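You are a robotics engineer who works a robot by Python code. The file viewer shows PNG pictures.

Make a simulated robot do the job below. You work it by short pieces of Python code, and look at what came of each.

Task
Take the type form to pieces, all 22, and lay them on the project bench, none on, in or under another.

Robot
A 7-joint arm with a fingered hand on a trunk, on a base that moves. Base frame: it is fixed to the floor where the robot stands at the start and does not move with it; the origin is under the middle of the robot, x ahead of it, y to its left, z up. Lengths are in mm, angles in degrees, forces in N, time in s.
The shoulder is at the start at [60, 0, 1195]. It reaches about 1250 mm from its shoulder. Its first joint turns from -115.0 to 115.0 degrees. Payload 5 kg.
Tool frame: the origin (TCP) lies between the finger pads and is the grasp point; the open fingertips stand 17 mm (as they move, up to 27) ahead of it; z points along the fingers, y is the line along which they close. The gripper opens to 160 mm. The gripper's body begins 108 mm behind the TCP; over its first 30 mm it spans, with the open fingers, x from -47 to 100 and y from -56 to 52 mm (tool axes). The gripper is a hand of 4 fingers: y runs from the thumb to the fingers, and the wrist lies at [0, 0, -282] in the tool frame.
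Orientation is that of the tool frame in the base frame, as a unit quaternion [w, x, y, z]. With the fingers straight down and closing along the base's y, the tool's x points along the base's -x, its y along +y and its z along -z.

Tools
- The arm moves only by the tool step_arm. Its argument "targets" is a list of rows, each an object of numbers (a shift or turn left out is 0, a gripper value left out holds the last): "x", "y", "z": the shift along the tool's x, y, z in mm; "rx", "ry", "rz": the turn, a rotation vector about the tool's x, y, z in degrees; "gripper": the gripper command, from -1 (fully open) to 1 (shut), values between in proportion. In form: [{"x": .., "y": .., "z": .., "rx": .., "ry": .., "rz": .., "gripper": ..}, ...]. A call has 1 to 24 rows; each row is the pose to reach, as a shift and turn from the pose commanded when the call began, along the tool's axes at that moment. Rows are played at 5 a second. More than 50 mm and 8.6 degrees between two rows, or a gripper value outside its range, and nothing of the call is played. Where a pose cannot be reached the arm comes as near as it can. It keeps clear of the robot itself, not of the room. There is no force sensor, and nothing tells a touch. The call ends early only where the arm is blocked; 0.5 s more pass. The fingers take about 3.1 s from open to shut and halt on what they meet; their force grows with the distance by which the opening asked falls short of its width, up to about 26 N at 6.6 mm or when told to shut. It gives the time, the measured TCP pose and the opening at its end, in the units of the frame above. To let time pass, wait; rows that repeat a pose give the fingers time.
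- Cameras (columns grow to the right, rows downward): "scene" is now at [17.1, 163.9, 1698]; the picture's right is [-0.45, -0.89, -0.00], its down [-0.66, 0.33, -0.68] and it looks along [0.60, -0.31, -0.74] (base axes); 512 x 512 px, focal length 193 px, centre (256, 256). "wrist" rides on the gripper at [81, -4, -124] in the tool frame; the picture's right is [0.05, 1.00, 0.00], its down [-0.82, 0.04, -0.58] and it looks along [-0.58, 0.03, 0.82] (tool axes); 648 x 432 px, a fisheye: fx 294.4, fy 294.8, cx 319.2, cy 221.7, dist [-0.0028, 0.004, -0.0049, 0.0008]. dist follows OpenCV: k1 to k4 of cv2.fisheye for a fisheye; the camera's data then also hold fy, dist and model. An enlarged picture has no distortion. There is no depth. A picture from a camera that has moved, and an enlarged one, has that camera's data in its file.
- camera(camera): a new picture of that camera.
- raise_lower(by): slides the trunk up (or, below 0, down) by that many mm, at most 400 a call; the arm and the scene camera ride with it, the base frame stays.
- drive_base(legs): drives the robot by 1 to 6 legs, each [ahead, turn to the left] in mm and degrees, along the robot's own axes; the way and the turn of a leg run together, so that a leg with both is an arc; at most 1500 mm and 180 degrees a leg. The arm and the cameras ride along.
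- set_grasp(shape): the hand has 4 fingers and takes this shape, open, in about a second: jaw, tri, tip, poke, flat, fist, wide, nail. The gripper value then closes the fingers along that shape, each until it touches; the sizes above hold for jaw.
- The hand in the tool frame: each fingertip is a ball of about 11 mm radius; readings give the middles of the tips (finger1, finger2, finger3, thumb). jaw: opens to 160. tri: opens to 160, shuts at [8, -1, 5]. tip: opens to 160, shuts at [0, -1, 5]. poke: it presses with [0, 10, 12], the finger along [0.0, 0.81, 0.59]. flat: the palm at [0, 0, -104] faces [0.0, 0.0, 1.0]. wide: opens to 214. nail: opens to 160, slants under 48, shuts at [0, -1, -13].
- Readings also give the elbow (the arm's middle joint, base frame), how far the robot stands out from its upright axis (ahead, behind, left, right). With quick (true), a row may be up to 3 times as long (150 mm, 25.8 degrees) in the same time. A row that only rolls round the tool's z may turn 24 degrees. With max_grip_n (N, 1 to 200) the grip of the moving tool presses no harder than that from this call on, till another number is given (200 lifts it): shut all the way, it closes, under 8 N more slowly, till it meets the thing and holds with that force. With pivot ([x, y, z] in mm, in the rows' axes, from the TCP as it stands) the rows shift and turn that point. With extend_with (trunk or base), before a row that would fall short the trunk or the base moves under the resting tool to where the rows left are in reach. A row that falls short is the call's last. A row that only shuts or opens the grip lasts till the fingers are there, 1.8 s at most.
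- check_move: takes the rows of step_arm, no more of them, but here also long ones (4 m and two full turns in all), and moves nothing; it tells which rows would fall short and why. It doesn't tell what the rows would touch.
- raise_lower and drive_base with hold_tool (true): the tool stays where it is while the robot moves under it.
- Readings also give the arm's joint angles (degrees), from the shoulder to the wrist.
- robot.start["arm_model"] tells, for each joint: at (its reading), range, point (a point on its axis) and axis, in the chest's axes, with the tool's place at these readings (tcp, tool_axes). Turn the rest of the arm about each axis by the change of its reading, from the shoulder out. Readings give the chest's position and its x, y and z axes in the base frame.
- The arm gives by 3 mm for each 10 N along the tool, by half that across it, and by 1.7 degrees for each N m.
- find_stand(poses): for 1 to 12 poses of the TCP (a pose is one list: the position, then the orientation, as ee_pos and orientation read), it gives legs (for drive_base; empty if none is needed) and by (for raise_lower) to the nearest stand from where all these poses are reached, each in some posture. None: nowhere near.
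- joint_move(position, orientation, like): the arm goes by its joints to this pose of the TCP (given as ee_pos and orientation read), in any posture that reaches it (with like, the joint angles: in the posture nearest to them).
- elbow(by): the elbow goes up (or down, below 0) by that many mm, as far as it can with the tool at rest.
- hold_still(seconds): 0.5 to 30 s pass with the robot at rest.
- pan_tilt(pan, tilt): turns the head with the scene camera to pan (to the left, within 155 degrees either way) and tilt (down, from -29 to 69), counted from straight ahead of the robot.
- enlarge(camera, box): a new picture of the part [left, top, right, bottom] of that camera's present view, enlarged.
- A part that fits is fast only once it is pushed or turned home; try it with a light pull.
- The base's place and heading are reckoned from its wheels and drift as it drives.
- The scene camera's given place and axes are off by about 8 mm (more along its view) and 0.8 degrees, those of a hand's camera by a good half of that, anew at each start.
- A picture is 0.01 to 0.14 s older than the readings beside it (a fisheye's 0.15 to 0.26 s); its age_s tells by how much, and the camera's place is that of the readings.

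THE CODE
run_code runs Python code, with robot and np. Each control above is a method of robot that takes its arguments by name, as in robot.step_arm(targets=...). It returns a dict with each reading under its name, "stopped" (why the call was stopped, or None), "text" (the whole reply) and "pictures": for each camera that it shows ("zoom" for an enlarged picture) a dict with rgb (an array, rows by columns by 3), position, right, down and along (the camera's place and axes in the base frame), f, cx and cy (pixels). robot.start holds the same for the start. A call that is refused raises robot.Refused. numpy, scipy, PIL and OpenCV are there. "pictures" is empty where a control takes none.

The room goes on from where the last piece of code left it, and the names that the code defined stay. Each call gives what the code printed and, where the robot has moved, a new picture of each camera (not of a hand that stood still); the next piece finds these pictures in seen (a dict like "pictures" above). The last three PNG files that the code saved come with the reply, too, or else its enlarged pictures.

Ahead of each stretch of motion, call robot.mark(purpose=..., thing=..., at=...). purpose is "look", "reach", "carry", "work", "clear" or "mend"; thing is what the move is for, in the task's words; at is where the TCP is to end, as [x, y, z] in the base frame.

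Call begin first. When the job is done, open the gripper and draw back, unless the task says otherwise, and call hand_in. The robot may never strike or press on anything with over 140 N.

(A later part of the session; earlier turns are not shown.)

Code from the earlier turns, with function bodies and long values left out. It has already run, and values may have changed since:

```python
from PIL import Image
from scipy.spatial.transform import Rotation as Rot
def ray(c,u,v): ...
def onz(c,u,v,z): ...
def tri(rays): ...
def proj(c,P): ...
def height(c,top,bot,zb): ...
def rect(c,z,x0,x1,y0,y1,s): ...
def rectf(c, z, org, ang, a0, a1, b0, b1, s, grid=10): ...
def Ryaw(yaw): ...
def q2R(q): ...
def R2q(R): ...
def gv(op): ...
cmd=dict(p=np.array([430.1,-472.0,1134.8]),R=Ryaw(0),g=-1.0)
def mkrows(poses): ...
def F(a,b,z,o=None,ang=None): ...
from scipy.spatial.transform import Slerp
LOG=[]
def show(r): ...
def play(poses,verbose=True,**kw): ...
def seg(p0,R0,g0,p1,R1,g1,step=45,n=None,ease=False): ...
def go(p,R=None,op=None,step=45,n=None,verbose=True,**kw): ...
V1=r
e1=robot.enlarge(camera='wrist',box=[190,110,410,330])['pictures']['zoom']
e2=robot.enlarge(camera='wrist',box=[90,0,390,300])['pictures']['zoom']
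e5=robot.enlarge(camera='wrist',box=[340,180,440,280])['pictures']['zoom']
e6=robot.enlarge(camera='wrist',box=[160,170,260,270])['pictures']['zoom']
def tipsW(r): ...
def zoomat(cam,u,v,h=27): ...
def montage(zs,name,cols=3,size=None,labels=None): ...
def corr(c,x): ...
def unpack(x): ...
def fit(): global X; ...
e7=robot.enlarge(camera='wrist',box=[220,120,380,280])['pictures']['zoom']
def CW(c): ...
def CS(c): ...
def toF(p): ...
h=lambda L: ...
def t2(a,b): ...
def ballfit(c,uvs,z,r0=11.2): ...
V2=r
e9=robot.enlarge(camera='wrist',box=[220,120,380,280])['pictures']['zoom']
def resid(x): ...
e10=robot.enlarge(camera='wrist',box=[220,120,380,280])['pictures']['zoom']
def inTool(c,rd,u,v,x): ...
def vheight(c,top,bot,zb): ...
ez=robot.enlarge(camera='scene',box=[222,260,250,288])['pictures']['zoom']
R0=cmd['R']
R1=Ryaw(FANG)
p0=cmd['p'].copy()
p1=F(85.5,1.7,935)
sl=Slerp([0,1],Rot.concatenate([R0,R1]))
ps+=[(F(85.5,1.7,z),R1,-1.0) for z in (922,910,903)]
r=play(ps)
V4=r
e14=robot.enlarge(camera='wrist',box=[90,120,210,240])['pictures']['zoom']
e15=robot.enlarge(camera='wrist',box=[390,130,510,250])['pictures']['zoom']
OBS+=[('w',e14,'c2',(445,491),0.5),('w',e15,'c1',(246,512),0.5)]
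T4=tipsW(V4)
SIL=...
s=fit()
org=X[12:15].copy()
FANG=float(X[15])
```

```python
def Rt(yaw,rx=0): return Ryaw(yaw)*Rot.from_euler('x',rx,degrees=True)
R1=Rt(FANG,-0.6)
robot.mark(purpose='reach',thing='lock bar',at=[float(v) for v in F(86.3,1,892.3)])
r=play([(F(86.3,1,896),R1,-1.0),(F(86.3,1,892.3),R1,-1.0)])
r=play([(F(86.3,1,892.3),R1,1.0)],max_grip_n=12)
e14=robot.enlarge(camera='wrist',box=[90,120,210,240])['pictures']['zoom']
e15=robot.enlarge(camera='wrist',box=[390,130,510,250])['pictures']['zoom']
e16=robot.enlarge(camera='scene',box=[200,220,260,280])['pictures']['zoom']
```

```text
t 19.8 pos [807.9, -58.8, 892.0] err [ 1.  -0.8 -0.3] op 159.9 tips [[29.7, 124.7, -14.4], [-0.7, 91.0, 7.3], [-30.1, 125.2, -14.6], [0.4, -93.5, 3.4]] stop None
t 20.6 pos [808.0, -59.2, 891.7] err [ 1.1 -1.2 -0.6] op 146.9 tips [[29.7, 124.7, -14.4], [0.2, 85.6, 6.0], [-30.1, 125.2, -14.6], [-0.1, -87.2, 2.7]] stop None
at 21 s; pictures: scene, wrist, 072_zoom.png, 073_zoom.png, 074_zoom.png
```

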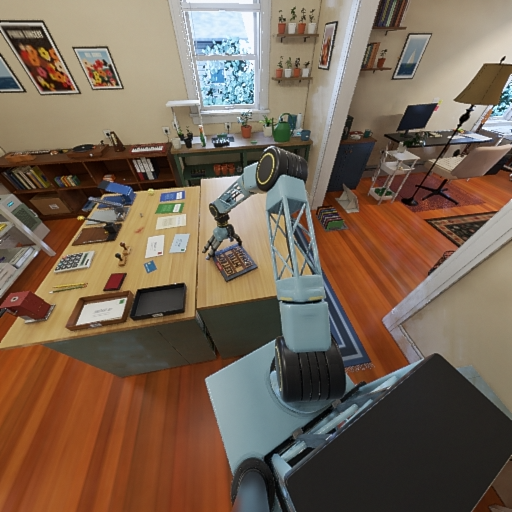

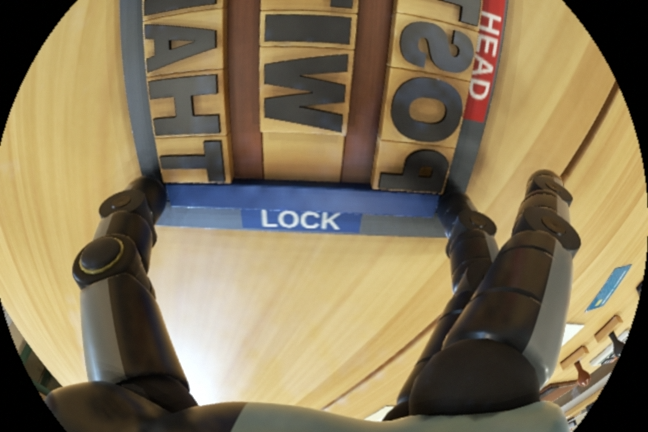

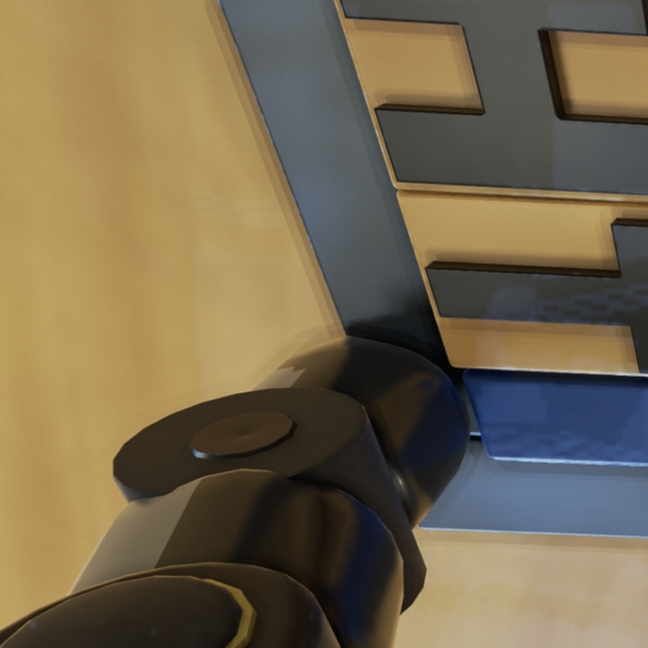

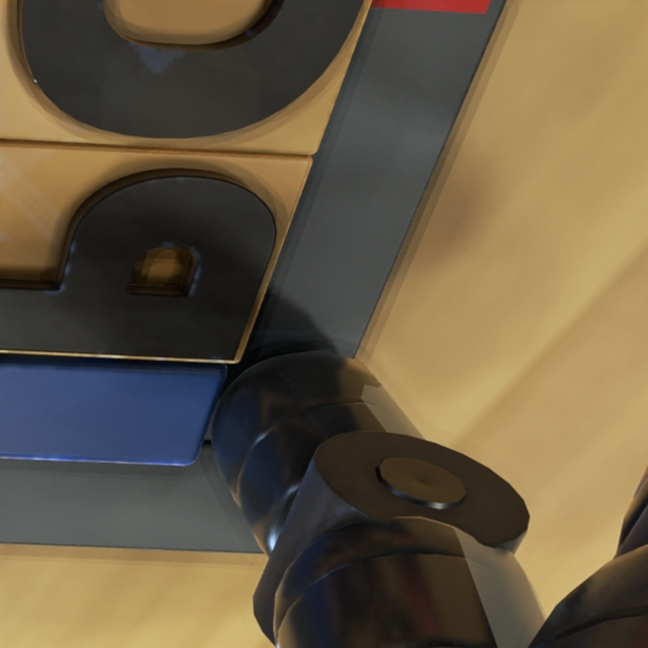

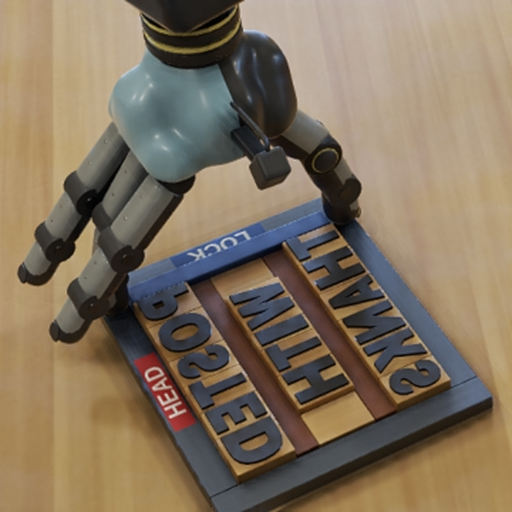

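```python
robot.mark(purpose='work',thing='lock bar',at=[float(v) for v in F(86.3,1,915)])
r=play([(F(86.3,1,z),R1,1.0) for z in (894,897,901,906,912)])
e14=robot.enlarge(camera='wrist',box=[90,120,210,240])['pictures']['zoom']
e15=robot.enlarge(camera='wrist',box=[390,130,510,250])['pictures']['zoom']
e16=robot.enlarge(camera='scene',box=[200,220,260,280])['pictures']['zoom']
```

```text
t 22.1 pos [807.3, -53.8, 912.0] err [0.4 4.2 0. ] op 142.2 tips [[30.0, 96.1, 4.3], [0.6, 76.2, 8.3], [-30.1, 98.9, 3.2], [-0.6, -70.1, 7.8]] stop None
at 22 s; pictures: scene, wrist, 077_zoom.png, 078_zoom.png, 079_zoom.png
```

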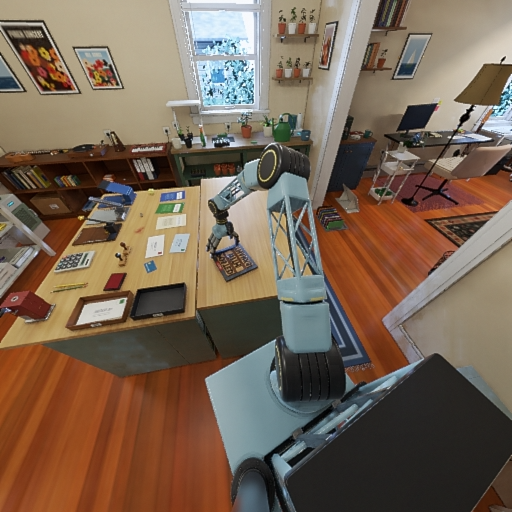

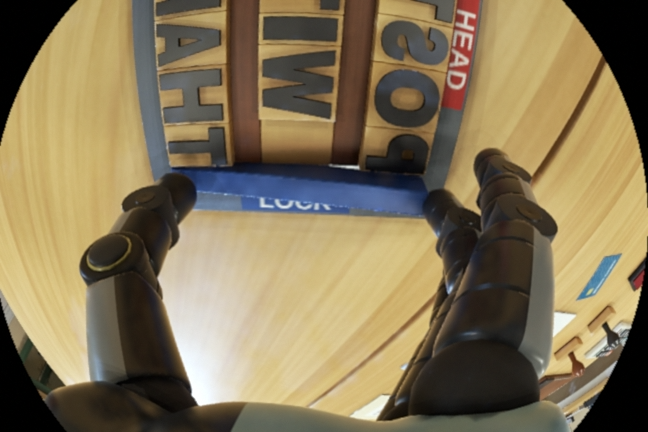

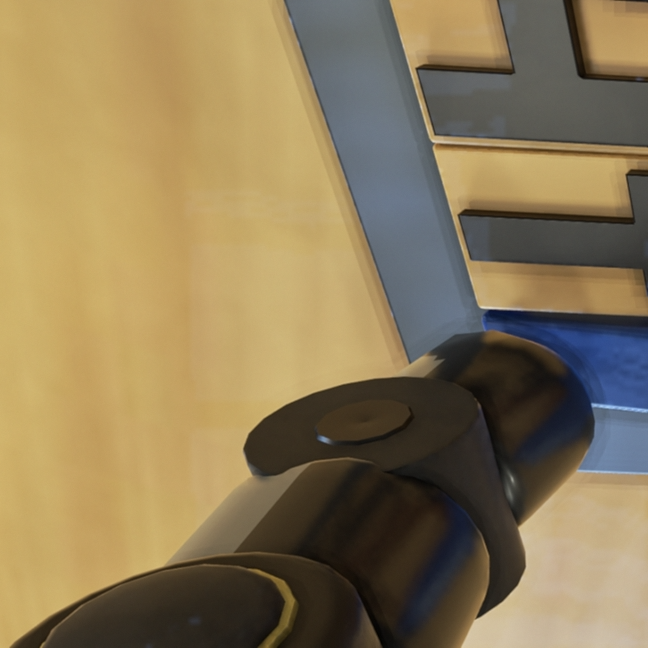

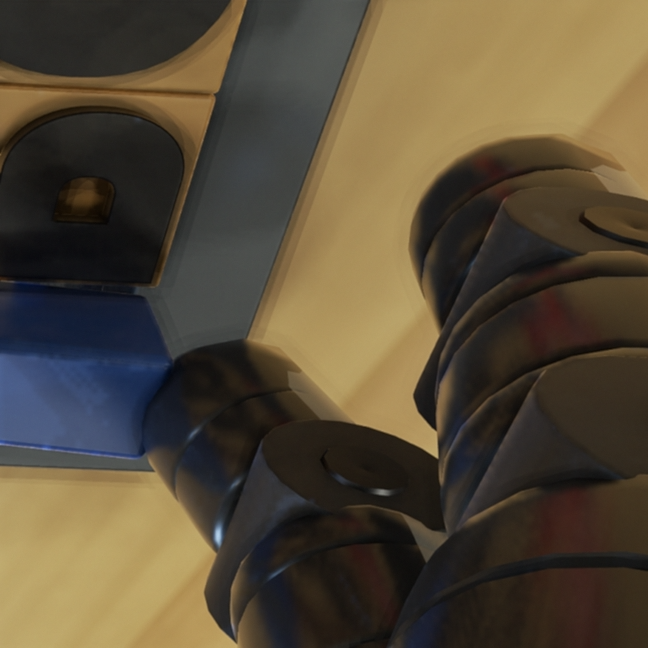

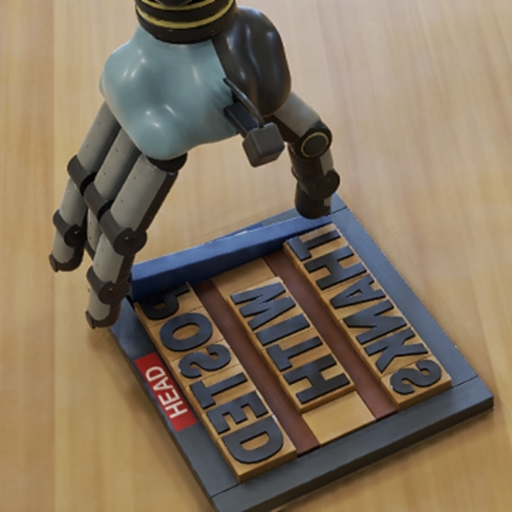

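```python
robot.mark(purpose='mend',thing='lock bar',at=[float(v) for v in F(86.3,1,909)])
r=play([(F(86.3,1,910),R1,gv(146)),(F(86.3,1,909),R1,gv(152)),(F(86.3,1,909),R1,-1.0),(F(86.3,1,909),R1,-1.0)])
e14=robot.enlarge(camera='wrist',box=[90,120,210,240])['pictures']['zoom']
e15=robot.enlarge(camera='wrist',box=[390,130,510,250])['pictures']['zoom']
e16=robot.enlarge(camera='scene',box=[200,220,260,280])['pictures']['zoom']
```

```text
t 23.5 pos [808.0, -59.1, 908.4] err [ 1.1 -1.1 -0.6] op 159.7 tips [[29.5, 125.2, -15.1], [-0.3, 91.1, 7.2], [-30.6, 125.3, -14.8], [-0.4, -93.3, 3.9]] stop None
at 24 s; pictures: scene, wrist, 082_zoom.png, 083_zoom.png, 084_zoom.png
```

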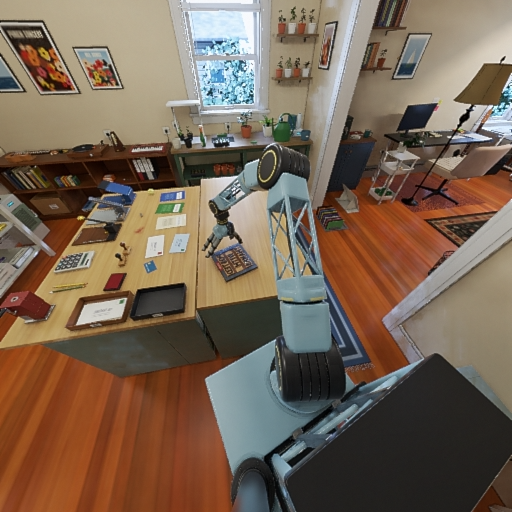

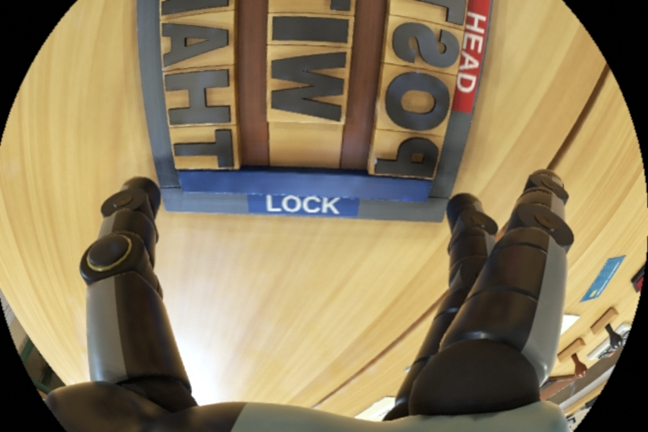

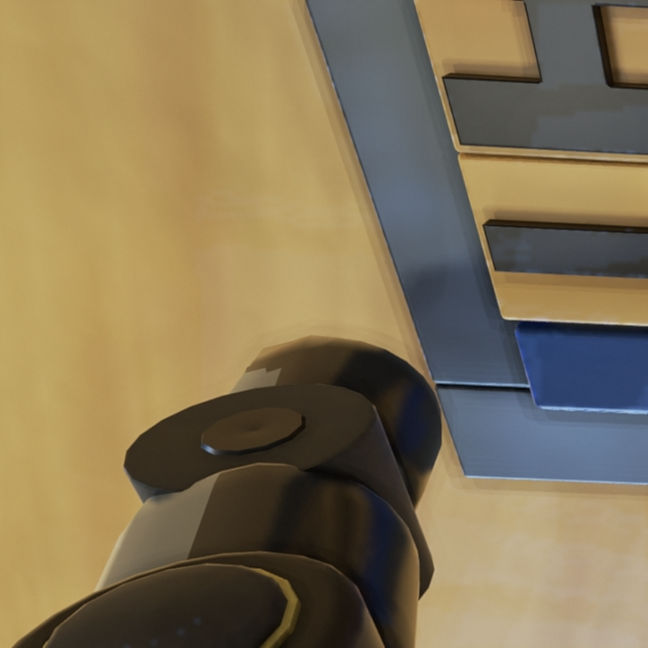

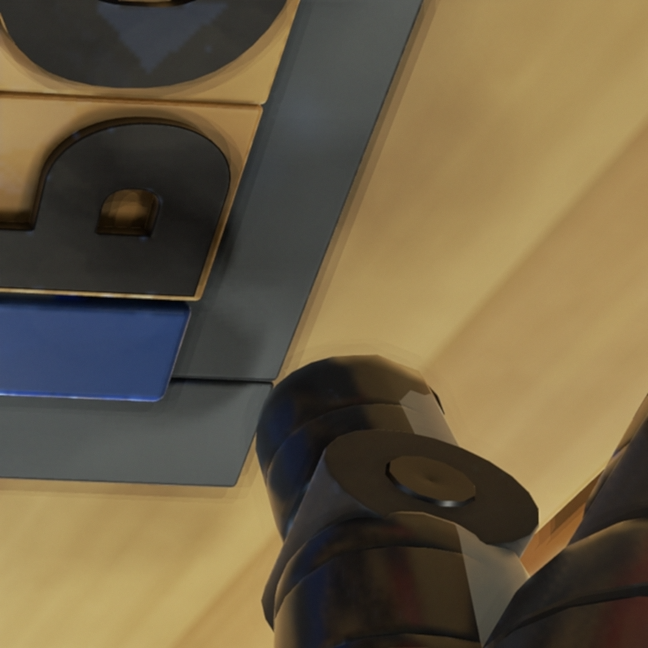

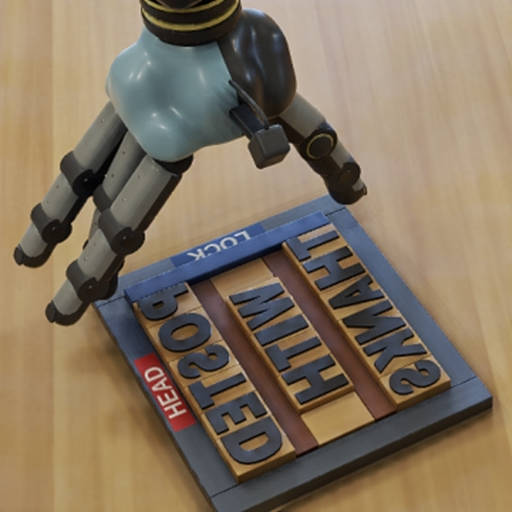

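```python
for c,r in LOG[-4:]:
    Rm=q2R(r['orientation'])
    print(r['t'],(Ryaw(FANG).inv()*Rm).as_rotvec(degrees=True).round(2).tolist(),[toF(t).round(1).tolist() for t in tipsW(r)[[1,3]]])
def recam(z,rd):
    w=rd['pictures']['wrist'];d=dict(z)
    for k_ in ('position','right','down','along'): d[k_]=w[k_]
    return CW(d)
def onb(c,u,v,b):
    o,d=ray(c,u,v);n=np.array([-np.sin(np.radians(FANG)),np.cos(np.radians(FANG)),0])
    t=(b-(o-org)@n)/(d@n);return toF(o+d*t)
def ona(c,u,v,a):
    o,d=ray(c,u,v);n=np.array([np.cos(np.radians(FANG)),np.sin(np.radians(FANG)),0])
    t=(a-(o-org)@n)/(d@n);return toF(o+d*t)
print([list(r['pictures'].keys()) for c,r in LOG[-4:]])
c=recam(e15,LOG[-2][1])
print(ona(c,172,362,77.3),ona(c,143,455,92.6),ona(c,146,297,77.3))
c=recam(e15,LOG[-3][1]);print(ona(c,227,366,77.3),ona(c,194,464,92.6))
c=CW(e15);print(ona(c,190,304,77.3),ona(c,161,400,92.6))
```

```text
19.8 [-0.46, 0.22, -0.11] [[87.8, 91.2, 885.4], [87.1, -93.4, 887.8]]
20.6 [-0.35, 0.11, 0.01] [[87.2, 85.3, 886.2], [87.5, -87.5, 888.5]]
22.1 [-1.03, 0.09, -0.22] [[86.0, 81.5, 905.1], [87.8, -64.8, 902.9]]
23.5 [-0.58, 0.1, -0.11] [[87.5, 91.0, 902.1], [88.0, -93.4, 903.6]]
[[], [], [], []]
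Traceback (most recent call last):
  File "code30", line 16, in <module>
    c=recam(e15,LOG[-2][1])
  File "code30", line 6, in recam
    w=rd['pictures']['wrist'];d=dict(z)
      ~~~~~~~~~~~~~~^^^^^^^^^
KeyError: 'wrist'
at 24 s; pictures: none, as the robot has not moved
```

```python
Rn=q2R(LOG[-1][1]['orientation']);pn=np.array(LOG[-1][1]['ee_pos'])
CT={k_:Rn.inv().apply(e15[k_]-(pn if k_=='position' else 0)) for k_ in ('position','right','down','along')}
def recam(z,rd):
    R=q2R(rd['orientation']);d=dict(z)
    for k_ in CT: d[k_]=R.apply(CT[k_])+(np.array(rd['ee_pos']) if k_=='position' else 0)
    return CW(d)
c=recam(e15,LOG[-2][1])
print('lifted',onb(c,172,362,73),onb(c,143,455,73),ona(c,143,455,92.6),onb(c,146,297,75.5))
c=recam(e15,LOG[-3][1]);print('gripped',onb(c,227,366,75.6),onb(c,194,464,75.6),ona(c,194,464,92.6))
c=CW(e15);print('now',onb(c,190,304,75.6),onb(c,161,400,75.6),ona(c,161,400,92.6))
c=CW(e14);print('now R',onb(c,515,322,-75.8),onb(c,537,408,-75.8),ona(c,537,408,92.6))
```

```text
lifted [ 77.5  73.  901.4] [ 91.7  73.  901.8] [ 92.6  73.7 900.5] [ 77.6  75.5 882.7]
gripped [ 79.3  75.6 878.6] [ 94.6  75.6 879.1] [ 92.6  74.  882. ]
now [ 78.   75.6 880.4] [ 93.4  75.6 881.1] [ 92.6  75.  882.4]
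now R [ 77.  -75.8 883.5] [ 92.6 -75.8 883.9] [ 92.6 -75.8 884. ]
at 24 s; pictures: none, as the robot has not moved
```

```python
R1=Rt(FANG,-1.4)
robot.mark(purpose='mend',thing='lock bar',at=[float(v) for v in F(85.3,1,891)])
r=play([(F(85.3,1,z),R1,gv(o)) for z,o in ((901,157),(894,155),(891,155))])
r=play([(F(85.3,1,891),R1,1.0)]*3,max_grip_n=16)
print((Ryaw(FANG).inv()*q2R(r['orientation'])).as_rotvec(degrees=True),[toF(t).round(1).tolist() for t in tipsW(r)[[1,3]]])
e14=robot.enlarge(camera='wrist',box=[90,120,210,240])['pictures']['zoom']
e15=robot.enlarge(camera='wrist',box=[390,130,510,250])['pictures']['zoom']
e16=robot.enlarge(camera='scene',box=[228,232,252,256])['pictures']['zoom']
```

```text
t 24.6 pos [806.5, -57.7, 893.3] err [0.6 0.3 2.3] op 157.7 tips [[30.0, 113.4, -4.7], [0.4, 81.9, 9.3], [-30.2, 114.0, -5.7], [0.4, -89.4, 6.1]] stop None
t 25.5 pos [806.5, -58.0, 892.8] err [0.6 0.  1.8] op 155.5 tips [[29.2, 101.6, 1.9], [0.4, 81.9, 9.3], [-29.4, 94.6, 4.3], [-0.4, -88.2, 5.2]] stop None
[-0.8 -0.  -0.1] [[85.4, 83.0, 884.6], [86.5, -87.1, 886.4]]
at 26 s; pictures: scene, wrist, 088_zoom.png, 089_zoom.png, 090_zoom.png
```

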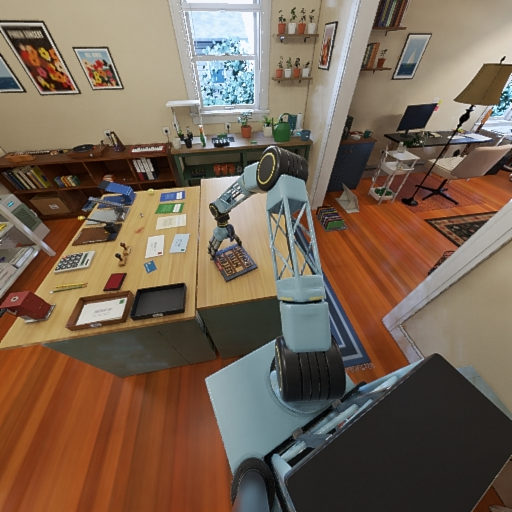

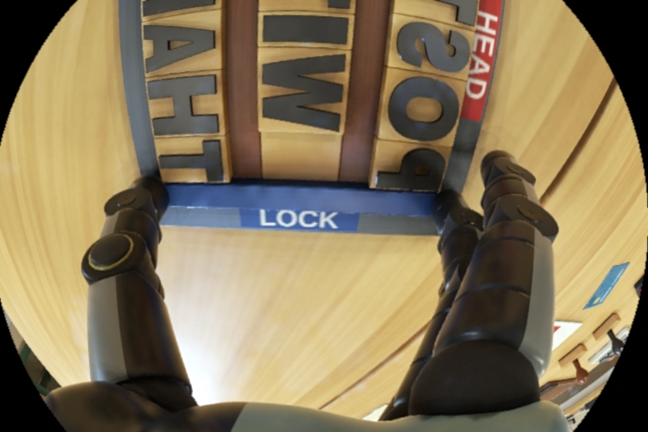

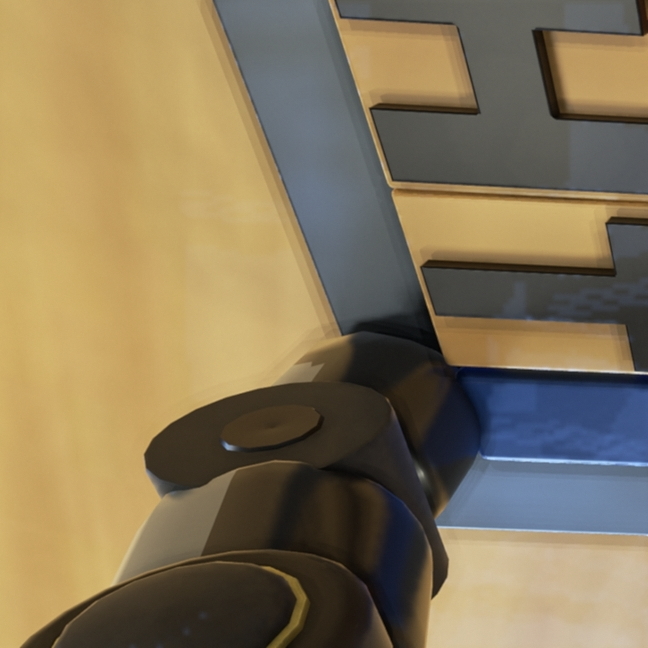

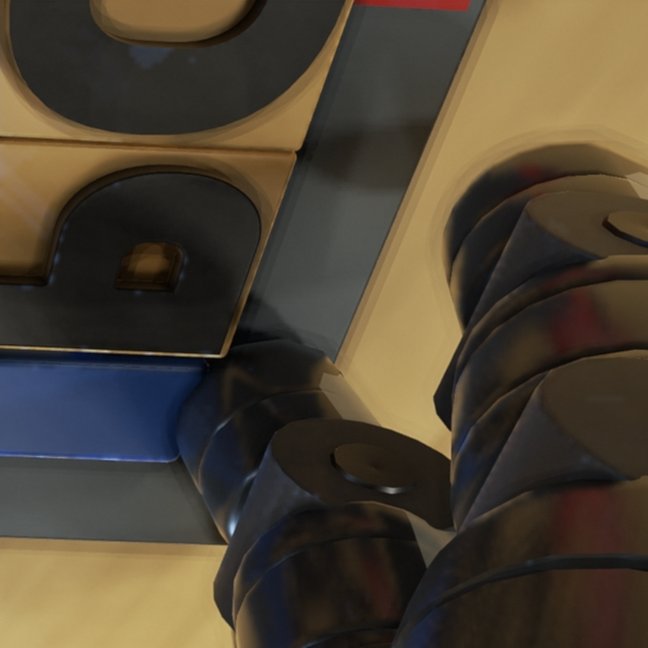

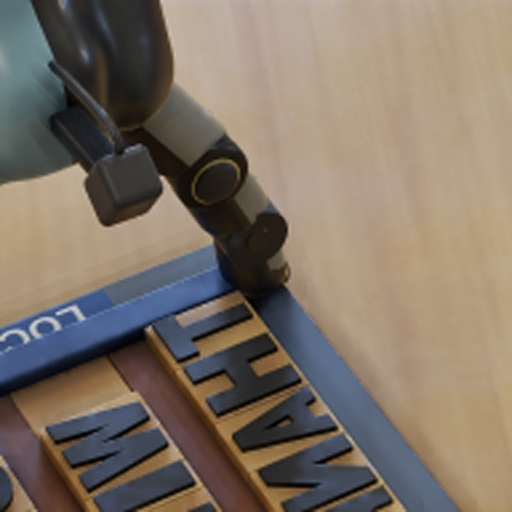

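```python
robot.mark(purpose='work',thing='lock bar',at=[float(v) for v in F(85.3,1,920)])
r=play([(F(85.3,1,z),R1,1.0) for z in (894,897,900,903)])
print((Ryaw(FANG).inv()*q2R(r['orientation'])).as_rotvec(degrees=True),[toF(t).round(1).tolist() for t in tipsW(r)[[1,3]]])
e14=robot.enlarge(camera='wrist',box=[90,120,210,240])['pictures']['zoom']
e15=robot.enlarge(camera='wrist',box=[390,130,510,250])['pictures']['zoom']
e16=robot.enlarge(camera='scene',box=[200,220,260,280])['pictures']['zoom']
```

```text
t 26.7 pos [805.7, -58.7, 901.8] err [-0.2 -0.7 -1.2] op 154.5 tips [[30.5, 95.4, 5.3], [0.1, 83.0, 8.4], [-30.3, 94.3, 5.0], [-0.4, -87.2, 5.7]] stop None
[-1.5 -0.   0. ] [[85.0, 83.5, 895.6], [85.5, -86.7, 893.8]]
at 27 s; pictures: scene, wrist, 093_zoom.png, 094_zoom.png, 095_zoom.png
```

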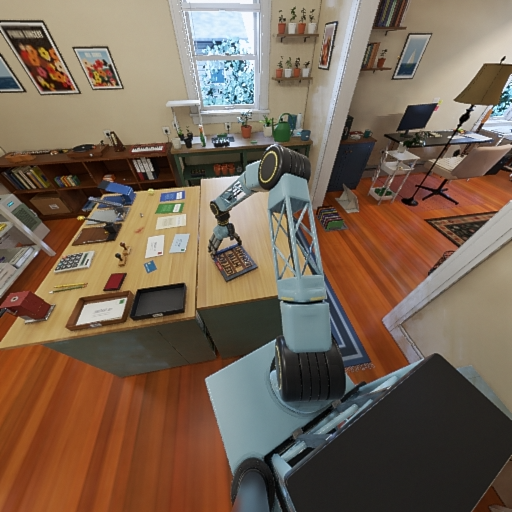

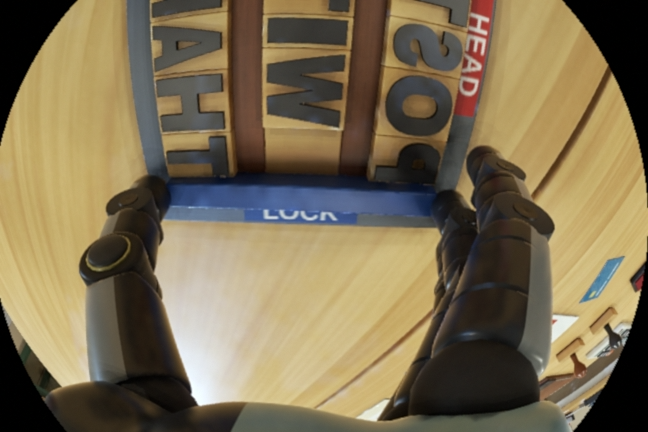

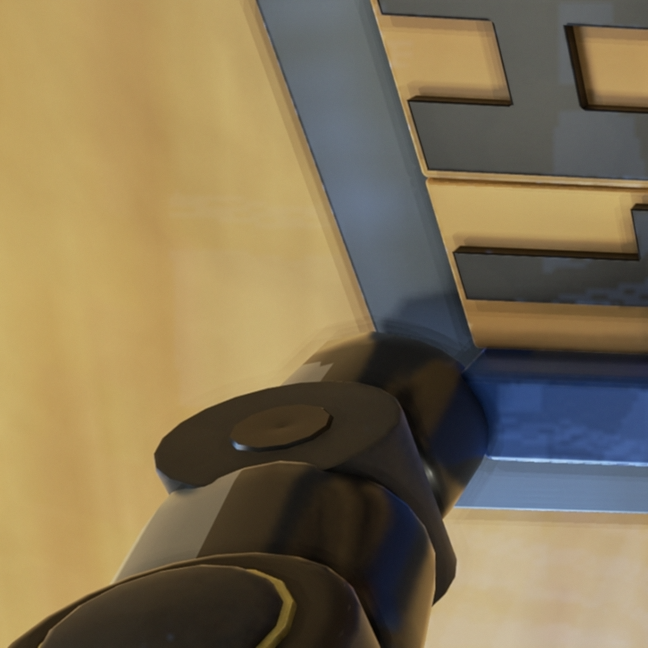

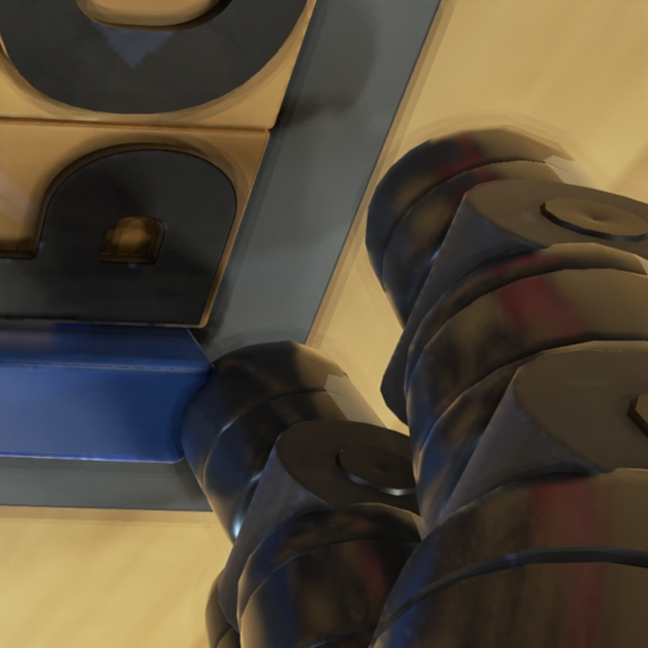

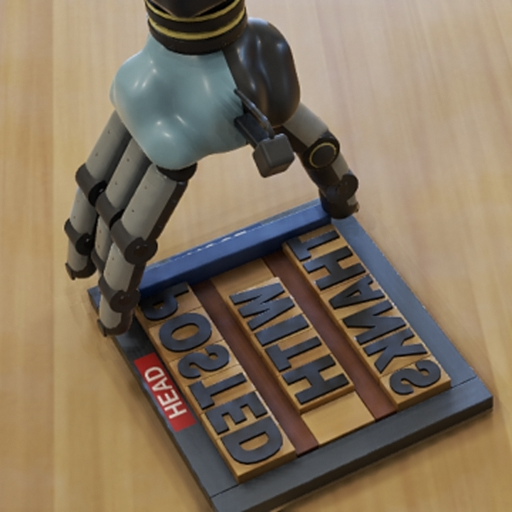

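```python
R1=Rt(FANG,-0.75)
robot.mark(purpose='carry',thing='lock bar',at=[float(v) for v in F(172,1,890)])
way=[(85.3,910),(85.3,918),(95,923),(120,924),(148,920),(166,910),(172,899),(172,893),(172,891)]
r=play([(F(a,1,z),R1,1.0) for a,z in way])
for z in (889.5,888):
    if r['ee_pos'][2]-cmd['p'][2]>-0.2: break
    r=go(F(172,1,z),n=1)
print((Ryaw(FANG).inv()*q2R(r['orientation'])).as_rotvec(degrees=True),[toF(t).round(1).tolist() for t in tipsW(r)[[1,3]]])
e16=robot.enlarge(camera='scene',box=[200,220,260,280])['pictures']['zoom']
```

```text
t 28.9 pos [893.8, -55.3, 890.2] err [ 1.4 -1.6 -0.8] op 154.5 tips [[30.5, 95.4, 5.3], [0.1, 81.9, 8.1], [-30.3, 94.3, 5.0], [-0.4, -87.2, 5.7]] stop None
t 29.4 pos [893.7, -55.3, 888.4] err [ 1.3 -1.6 -1.1] op 154.5 tips [[30.5, 95.4, 5.3], [0.1, 81.9, 8.1], [-30.3, 94.3, 5.0], [-0.4, -87.2, 5.7]] stop None
t 30.0 pos [893.8, -55.3, 888.0] err [ 1.4 -1.6  0. ] op 154.5 tips [[30.5, 95.4, 5.3], [0.2, 83.5, 7.6], [-30.3, 94.3, 5.0], [-0.4, -87.2, 5.7]] stop None
[-0.7 -0.1  0. ] [[173.1, 82.9, 881.4], [173.7, -87.8, 881.3]]
at 30 s; pictures: scene, wrist, 100_zoom.png
```

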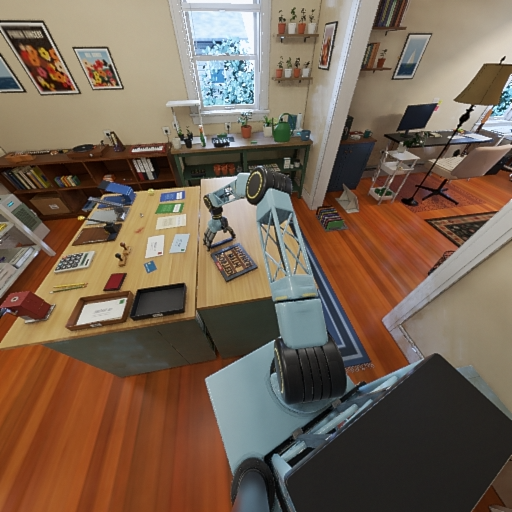

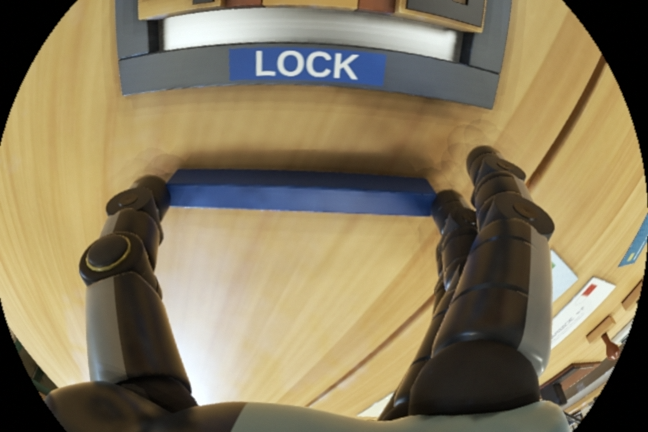

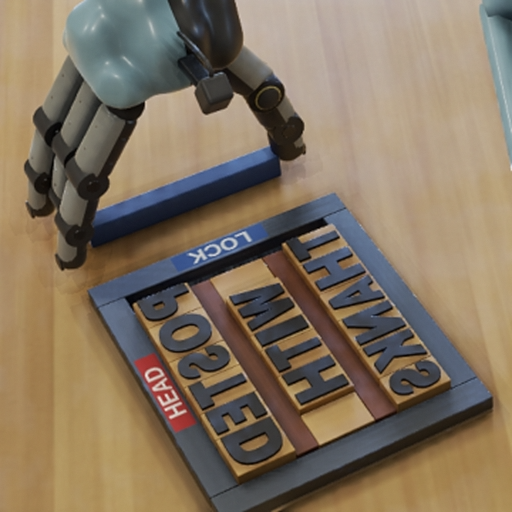

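```python
robot.mark(purpose='clear',thing='lock bar',at=[float(v) for v in F(172,1,920)])
r=play([(F(172,1,888.5),R1,-1.0),(F(172,1,888.5),R1,-1.0),(F(172,1,900),R1,-1.0),(F(168,0,918),R1,-1.0)])
R2=Rt(FANG,-2.2)
robot.mark(purpose='reach',thing='letter T of THANKS',at=[float(v) for v in F(64,-55,893)])
ps=seg(cmd['p'],R1,gv(150),F(64,-55,924),R2,gv(50),n=11)
ps=[(p+np.array([0,0,8*np.sin(np.pi*(i+1)/11)]),R,g) for i,(p,R,g) in enumerate(ps)]
ps+=[(F(64,-55,z),R2,gv(50)) for z in (918,912,908)]
r=play(ps)
def tipF(r): return [toF(t).round(1).tolist() for t in tipsW(r)[[1,3]]]
print(tipF(r))
e17=robot.enlarge(camera='wrist',box=[190,100,410,320])['pictures']['zoom']
rectf(CW(e17),883.8,org,FANG,20,120,-110,20,7).save('a.png')
Image.fromarray(e17['rgb']).save('b.png')
```

```text
t 31.7 pos [888.4, -54.4, 916.1] err [-0.1  0.5 -1.9] op 160.1 tips [[30.6, 121.9, -11.5], [-0.2, 90.1, 7.0], [-29.5, 122.1, -13.1], [-0.1, -91.9, 3.7]] stop None
t 34.9 pos [787.6, -115.0, 906.1] err [ 0.2  0.  -1.9] op 46.6 tips [[30.2, 123.6, -13.7], [0.3, 30.7, 4.8], [-30.0, 123.7, -13.7], [0.3, -35.9, 3.8]] stop None
[[63.9, -24.1, 902.5], [64.0, -90.7, 900.9]]
at 35 s; pictures: scene, wrist, a.png, b.png
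```

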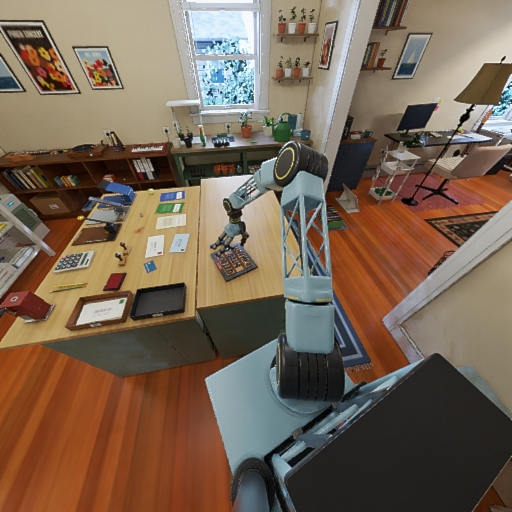

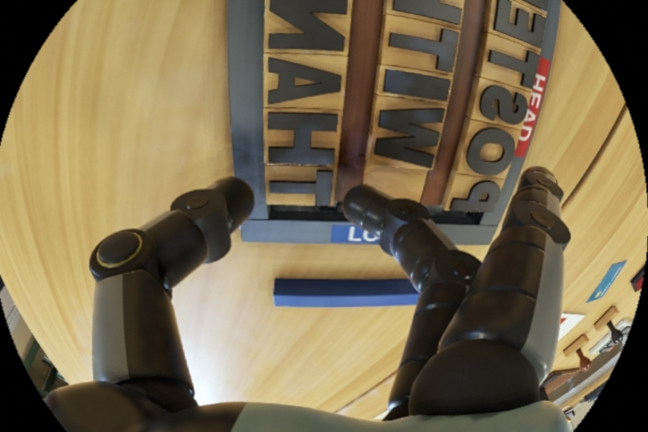

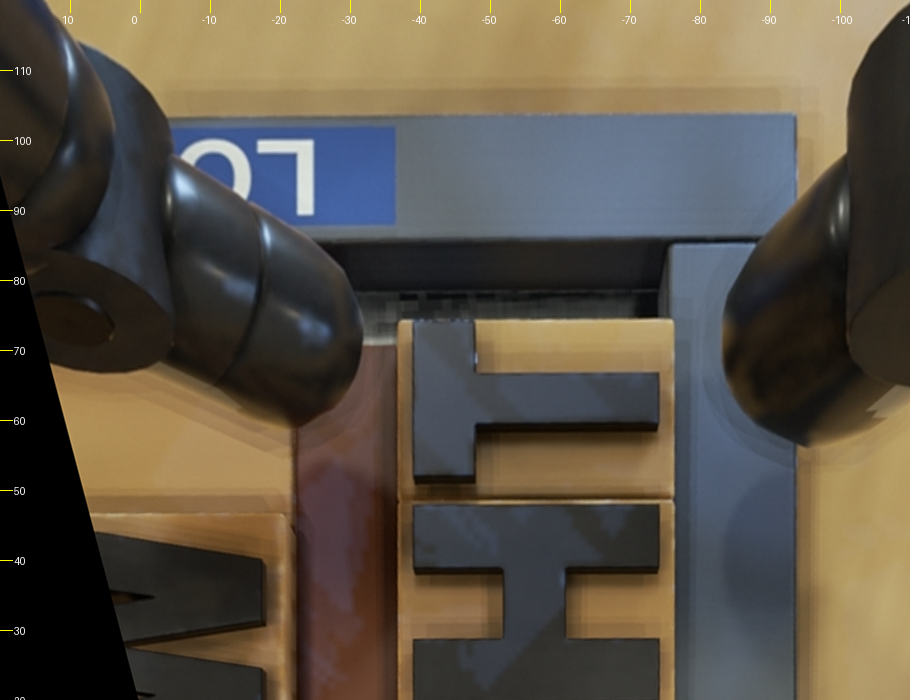

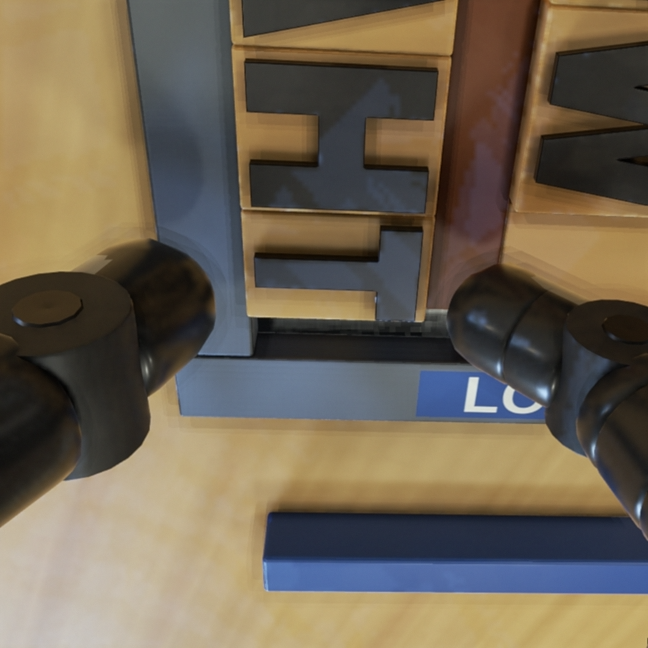

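```python
r=play([(F(63.5,-55,z),R2,gv(50)) for z in (900,895,893)])
print((Ryaw(FANG).inv()*q2R(r['orientation'])).as_rotvec(degrees=True),tipF(r))
r=play([(F(63.5,-55,893),R2,1.0)]*2,max_grip_n=5)
print((Ryaw(FANG).inv()*q2R(r['orientation'])).as_rotvec(degrees=True),tipF(r))
e17=robot.enlarge(camera='wrist',box=[190,100,410,320])['pictures']['zoom']
e16=robot.enlarge(camera='scene',box=[205,225,255,275])['pictures']['zoom']
```

```text
t 35.8 pos [787.9, -115.4, 893.8] err [ 1.  -0.4  0.8] op 50.2 tips [[30.4, 125.3, -15.4], [-0.9, 34.9, 5.2], [-29.9, 125.3, -14.9], [0.0, -37.7, 4.5]] stop None
[-2.4 -0.4 -0.1] [[65.4, -20.3, 890.1], [64.6, -92.9, 887.7]]
t 41.2 pos [787.8, -116.2, 895.3] err [ 0.9 -1.2  2.3] op 44.8 tips [[29.4, 101.1, 1.5], [0.1, 28.7, 4.0], [-30.4, 100.1, 2.4], [-0.5, -36.3, 4.2]] stop None
[-2.2 -0.4  0. ] [[64.3, -27.4, 892.4], [64.9, -92.3, 889.7]]
at 41 s; pictures: scene, wrist, 108_zoom.png, 109_zoom.png
```

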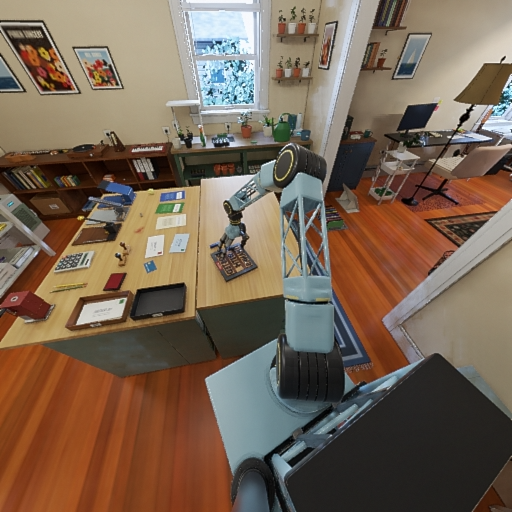

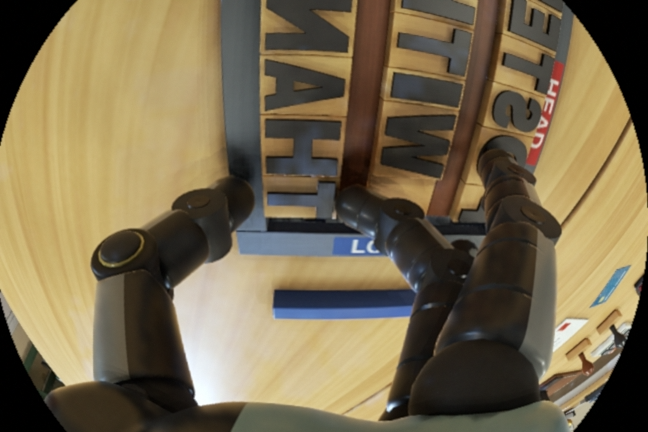

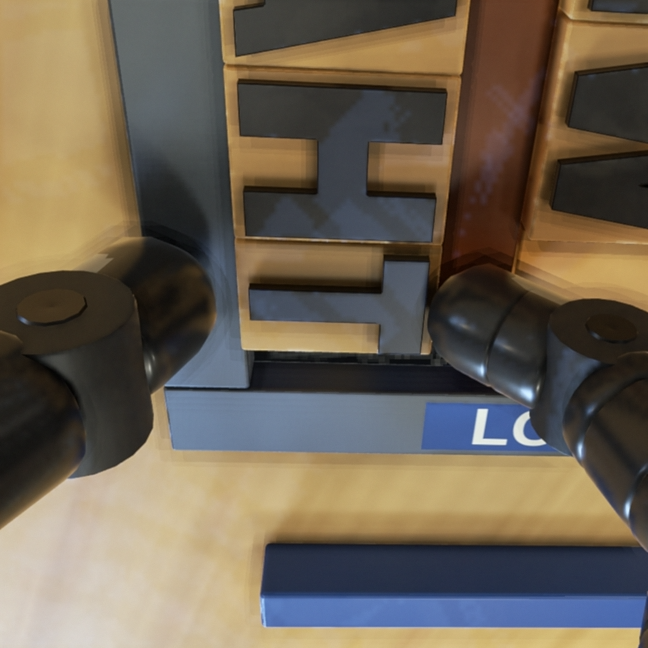

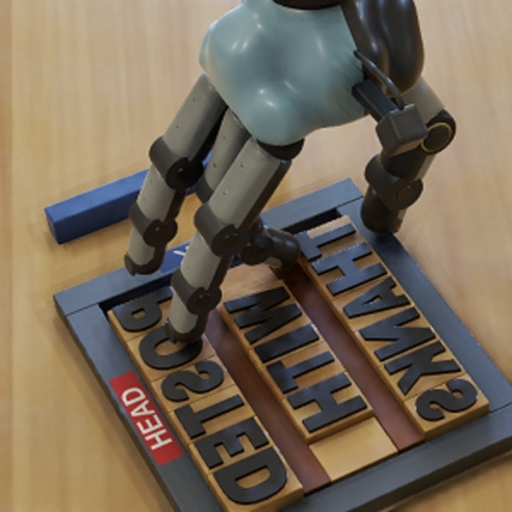

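```python
robot.mark(purpose='mend',thing='letter T of THANKS',at=[float(v) for v in F(63.5,-55.8,894)])
r=play([(F(63.5,-55.8,z),R2,gv(o)) for z,o in ((897,46),(899,46),(899,42),(899,42),(896,42),(893.8,42))],max_grip_n=14)
print((Ryaw(FANG).inv()*q2R(r['orientation'])).as_rotvec(degrees=True),tipF(r))
e17=robot.enlarge(camera='wrist',box=[190,100,410,320])['pictures']['zoom']
r=play([(F(63.5,-55.8,893.8),R2,gv(36.5))]*2)
print((Ryaw(FANG).inv()*q2R(r['orientation'])).as_rotvec(degrees=True),tipF(r))
e18=robot.enlarge(camera='wrist',box=[190,100,410,320])['pictures']['zoom']
```

```text
t 42.6 pos [787.9, -116.8, 897.2] err [ 1.  -1.   3.4] op 43.1 tips [[30.3, 124.6, -15.0], [-0.1, 31.8, 6.1], [-29.8, 123.8, -13.1], [0.1, -33.5, 3.9]] stop None
[-2.1 -0.3 -0.1] [[64.5, -24.8, 892.2], [64.4, -90.2, 892.1]]
t 44.0 pos [788.0, -117.2, 897.7] err [ 1.1 -1.4  3.9] op 34.2 tips [[30.3, 108.8, -3.4], [-0.9, 24.4, 4.2], [-29.3, 110.6, -3.6], [-0.5, -27.9, 3.8]] stop None
[-2.2 -0.4 -0.2] [[65.3, -32.7, 894.4], [65.1, -85.0, 892.9]]
at 44 s; pictures: scene, wrist, 112_zoom.png, 114_zoom.png
```

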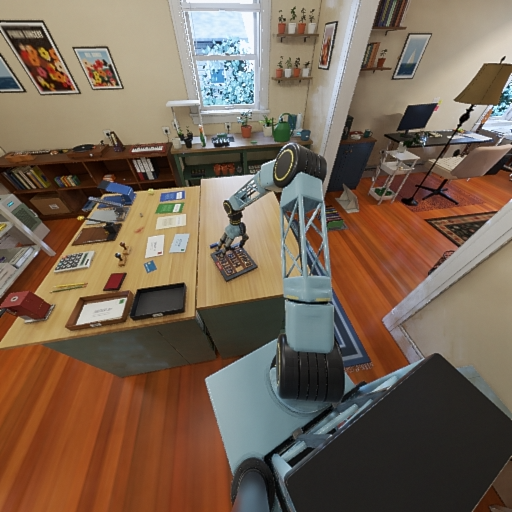

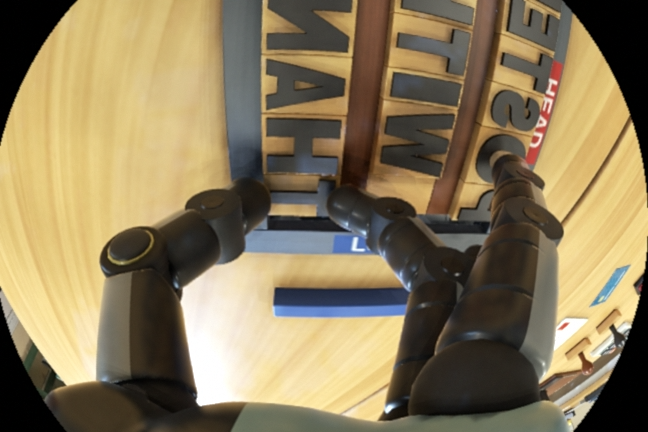

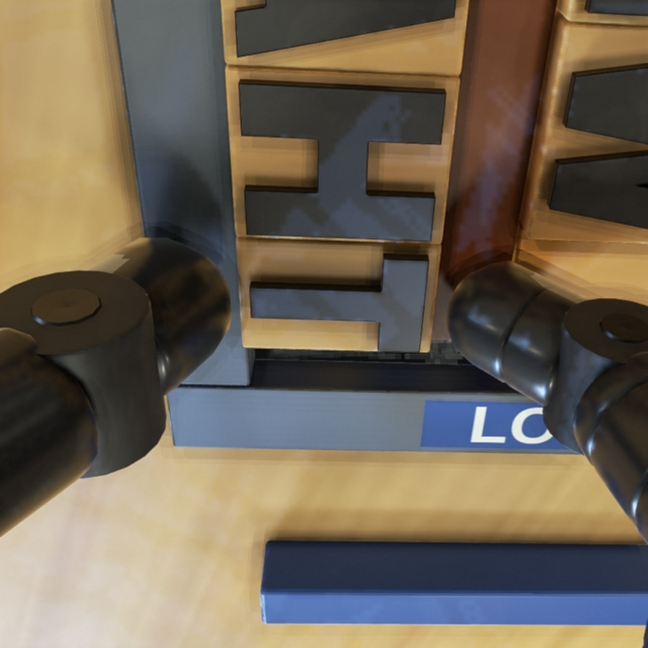

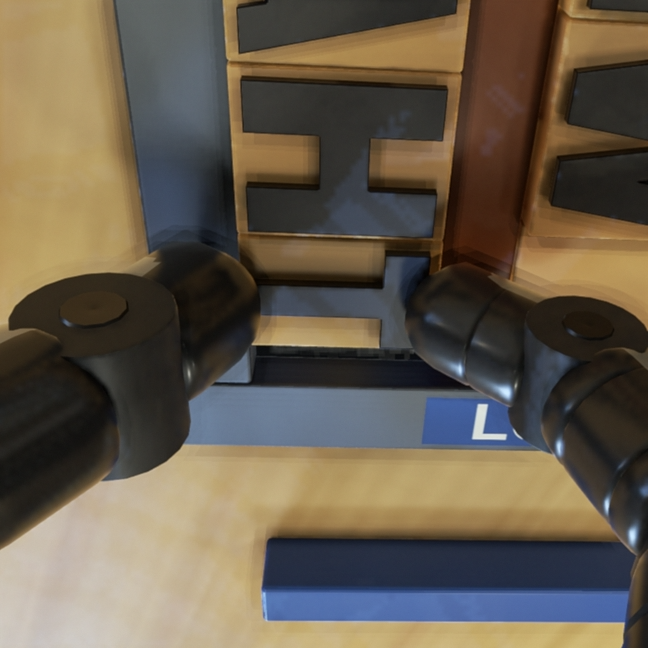

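```python
for zz,nm in ((883.0,'a.png'),):
    rectf(CW(e2),zz,org,FANG,-120,120,-105,105,5).save(nm)
rectf(CW(e18),883.0,org,FANG,-10,120,-110,20,7).save('b.png')
print('shoulder T3 far outer', t2((CW(e18),238,236),(CW(e7),343/2,1143/2)))
print('W corner',t2((CW(e18),522,236),(CW(e2),471,430)))
print('H/A outer',t2((CW(e18),227,62),(CW(e1),180,306)), t2((CW(e18),462,71),(CW(e1),180,203)))
```

```text
shoulder T3 far outer (array([ 51. , -76.8, 884.2]), np.float64(0.1))
W corner (array([ 49.6, -21.2, 881.7]), np.float64(0.5))
H/A outer (array([ 17.8, -75.8, 884.2]), np.float64(1.5)) (array([ 19.5, -36.7, 879.9]), np.float64(0.2))
at 44 s; pictures: a.png, b.png
```

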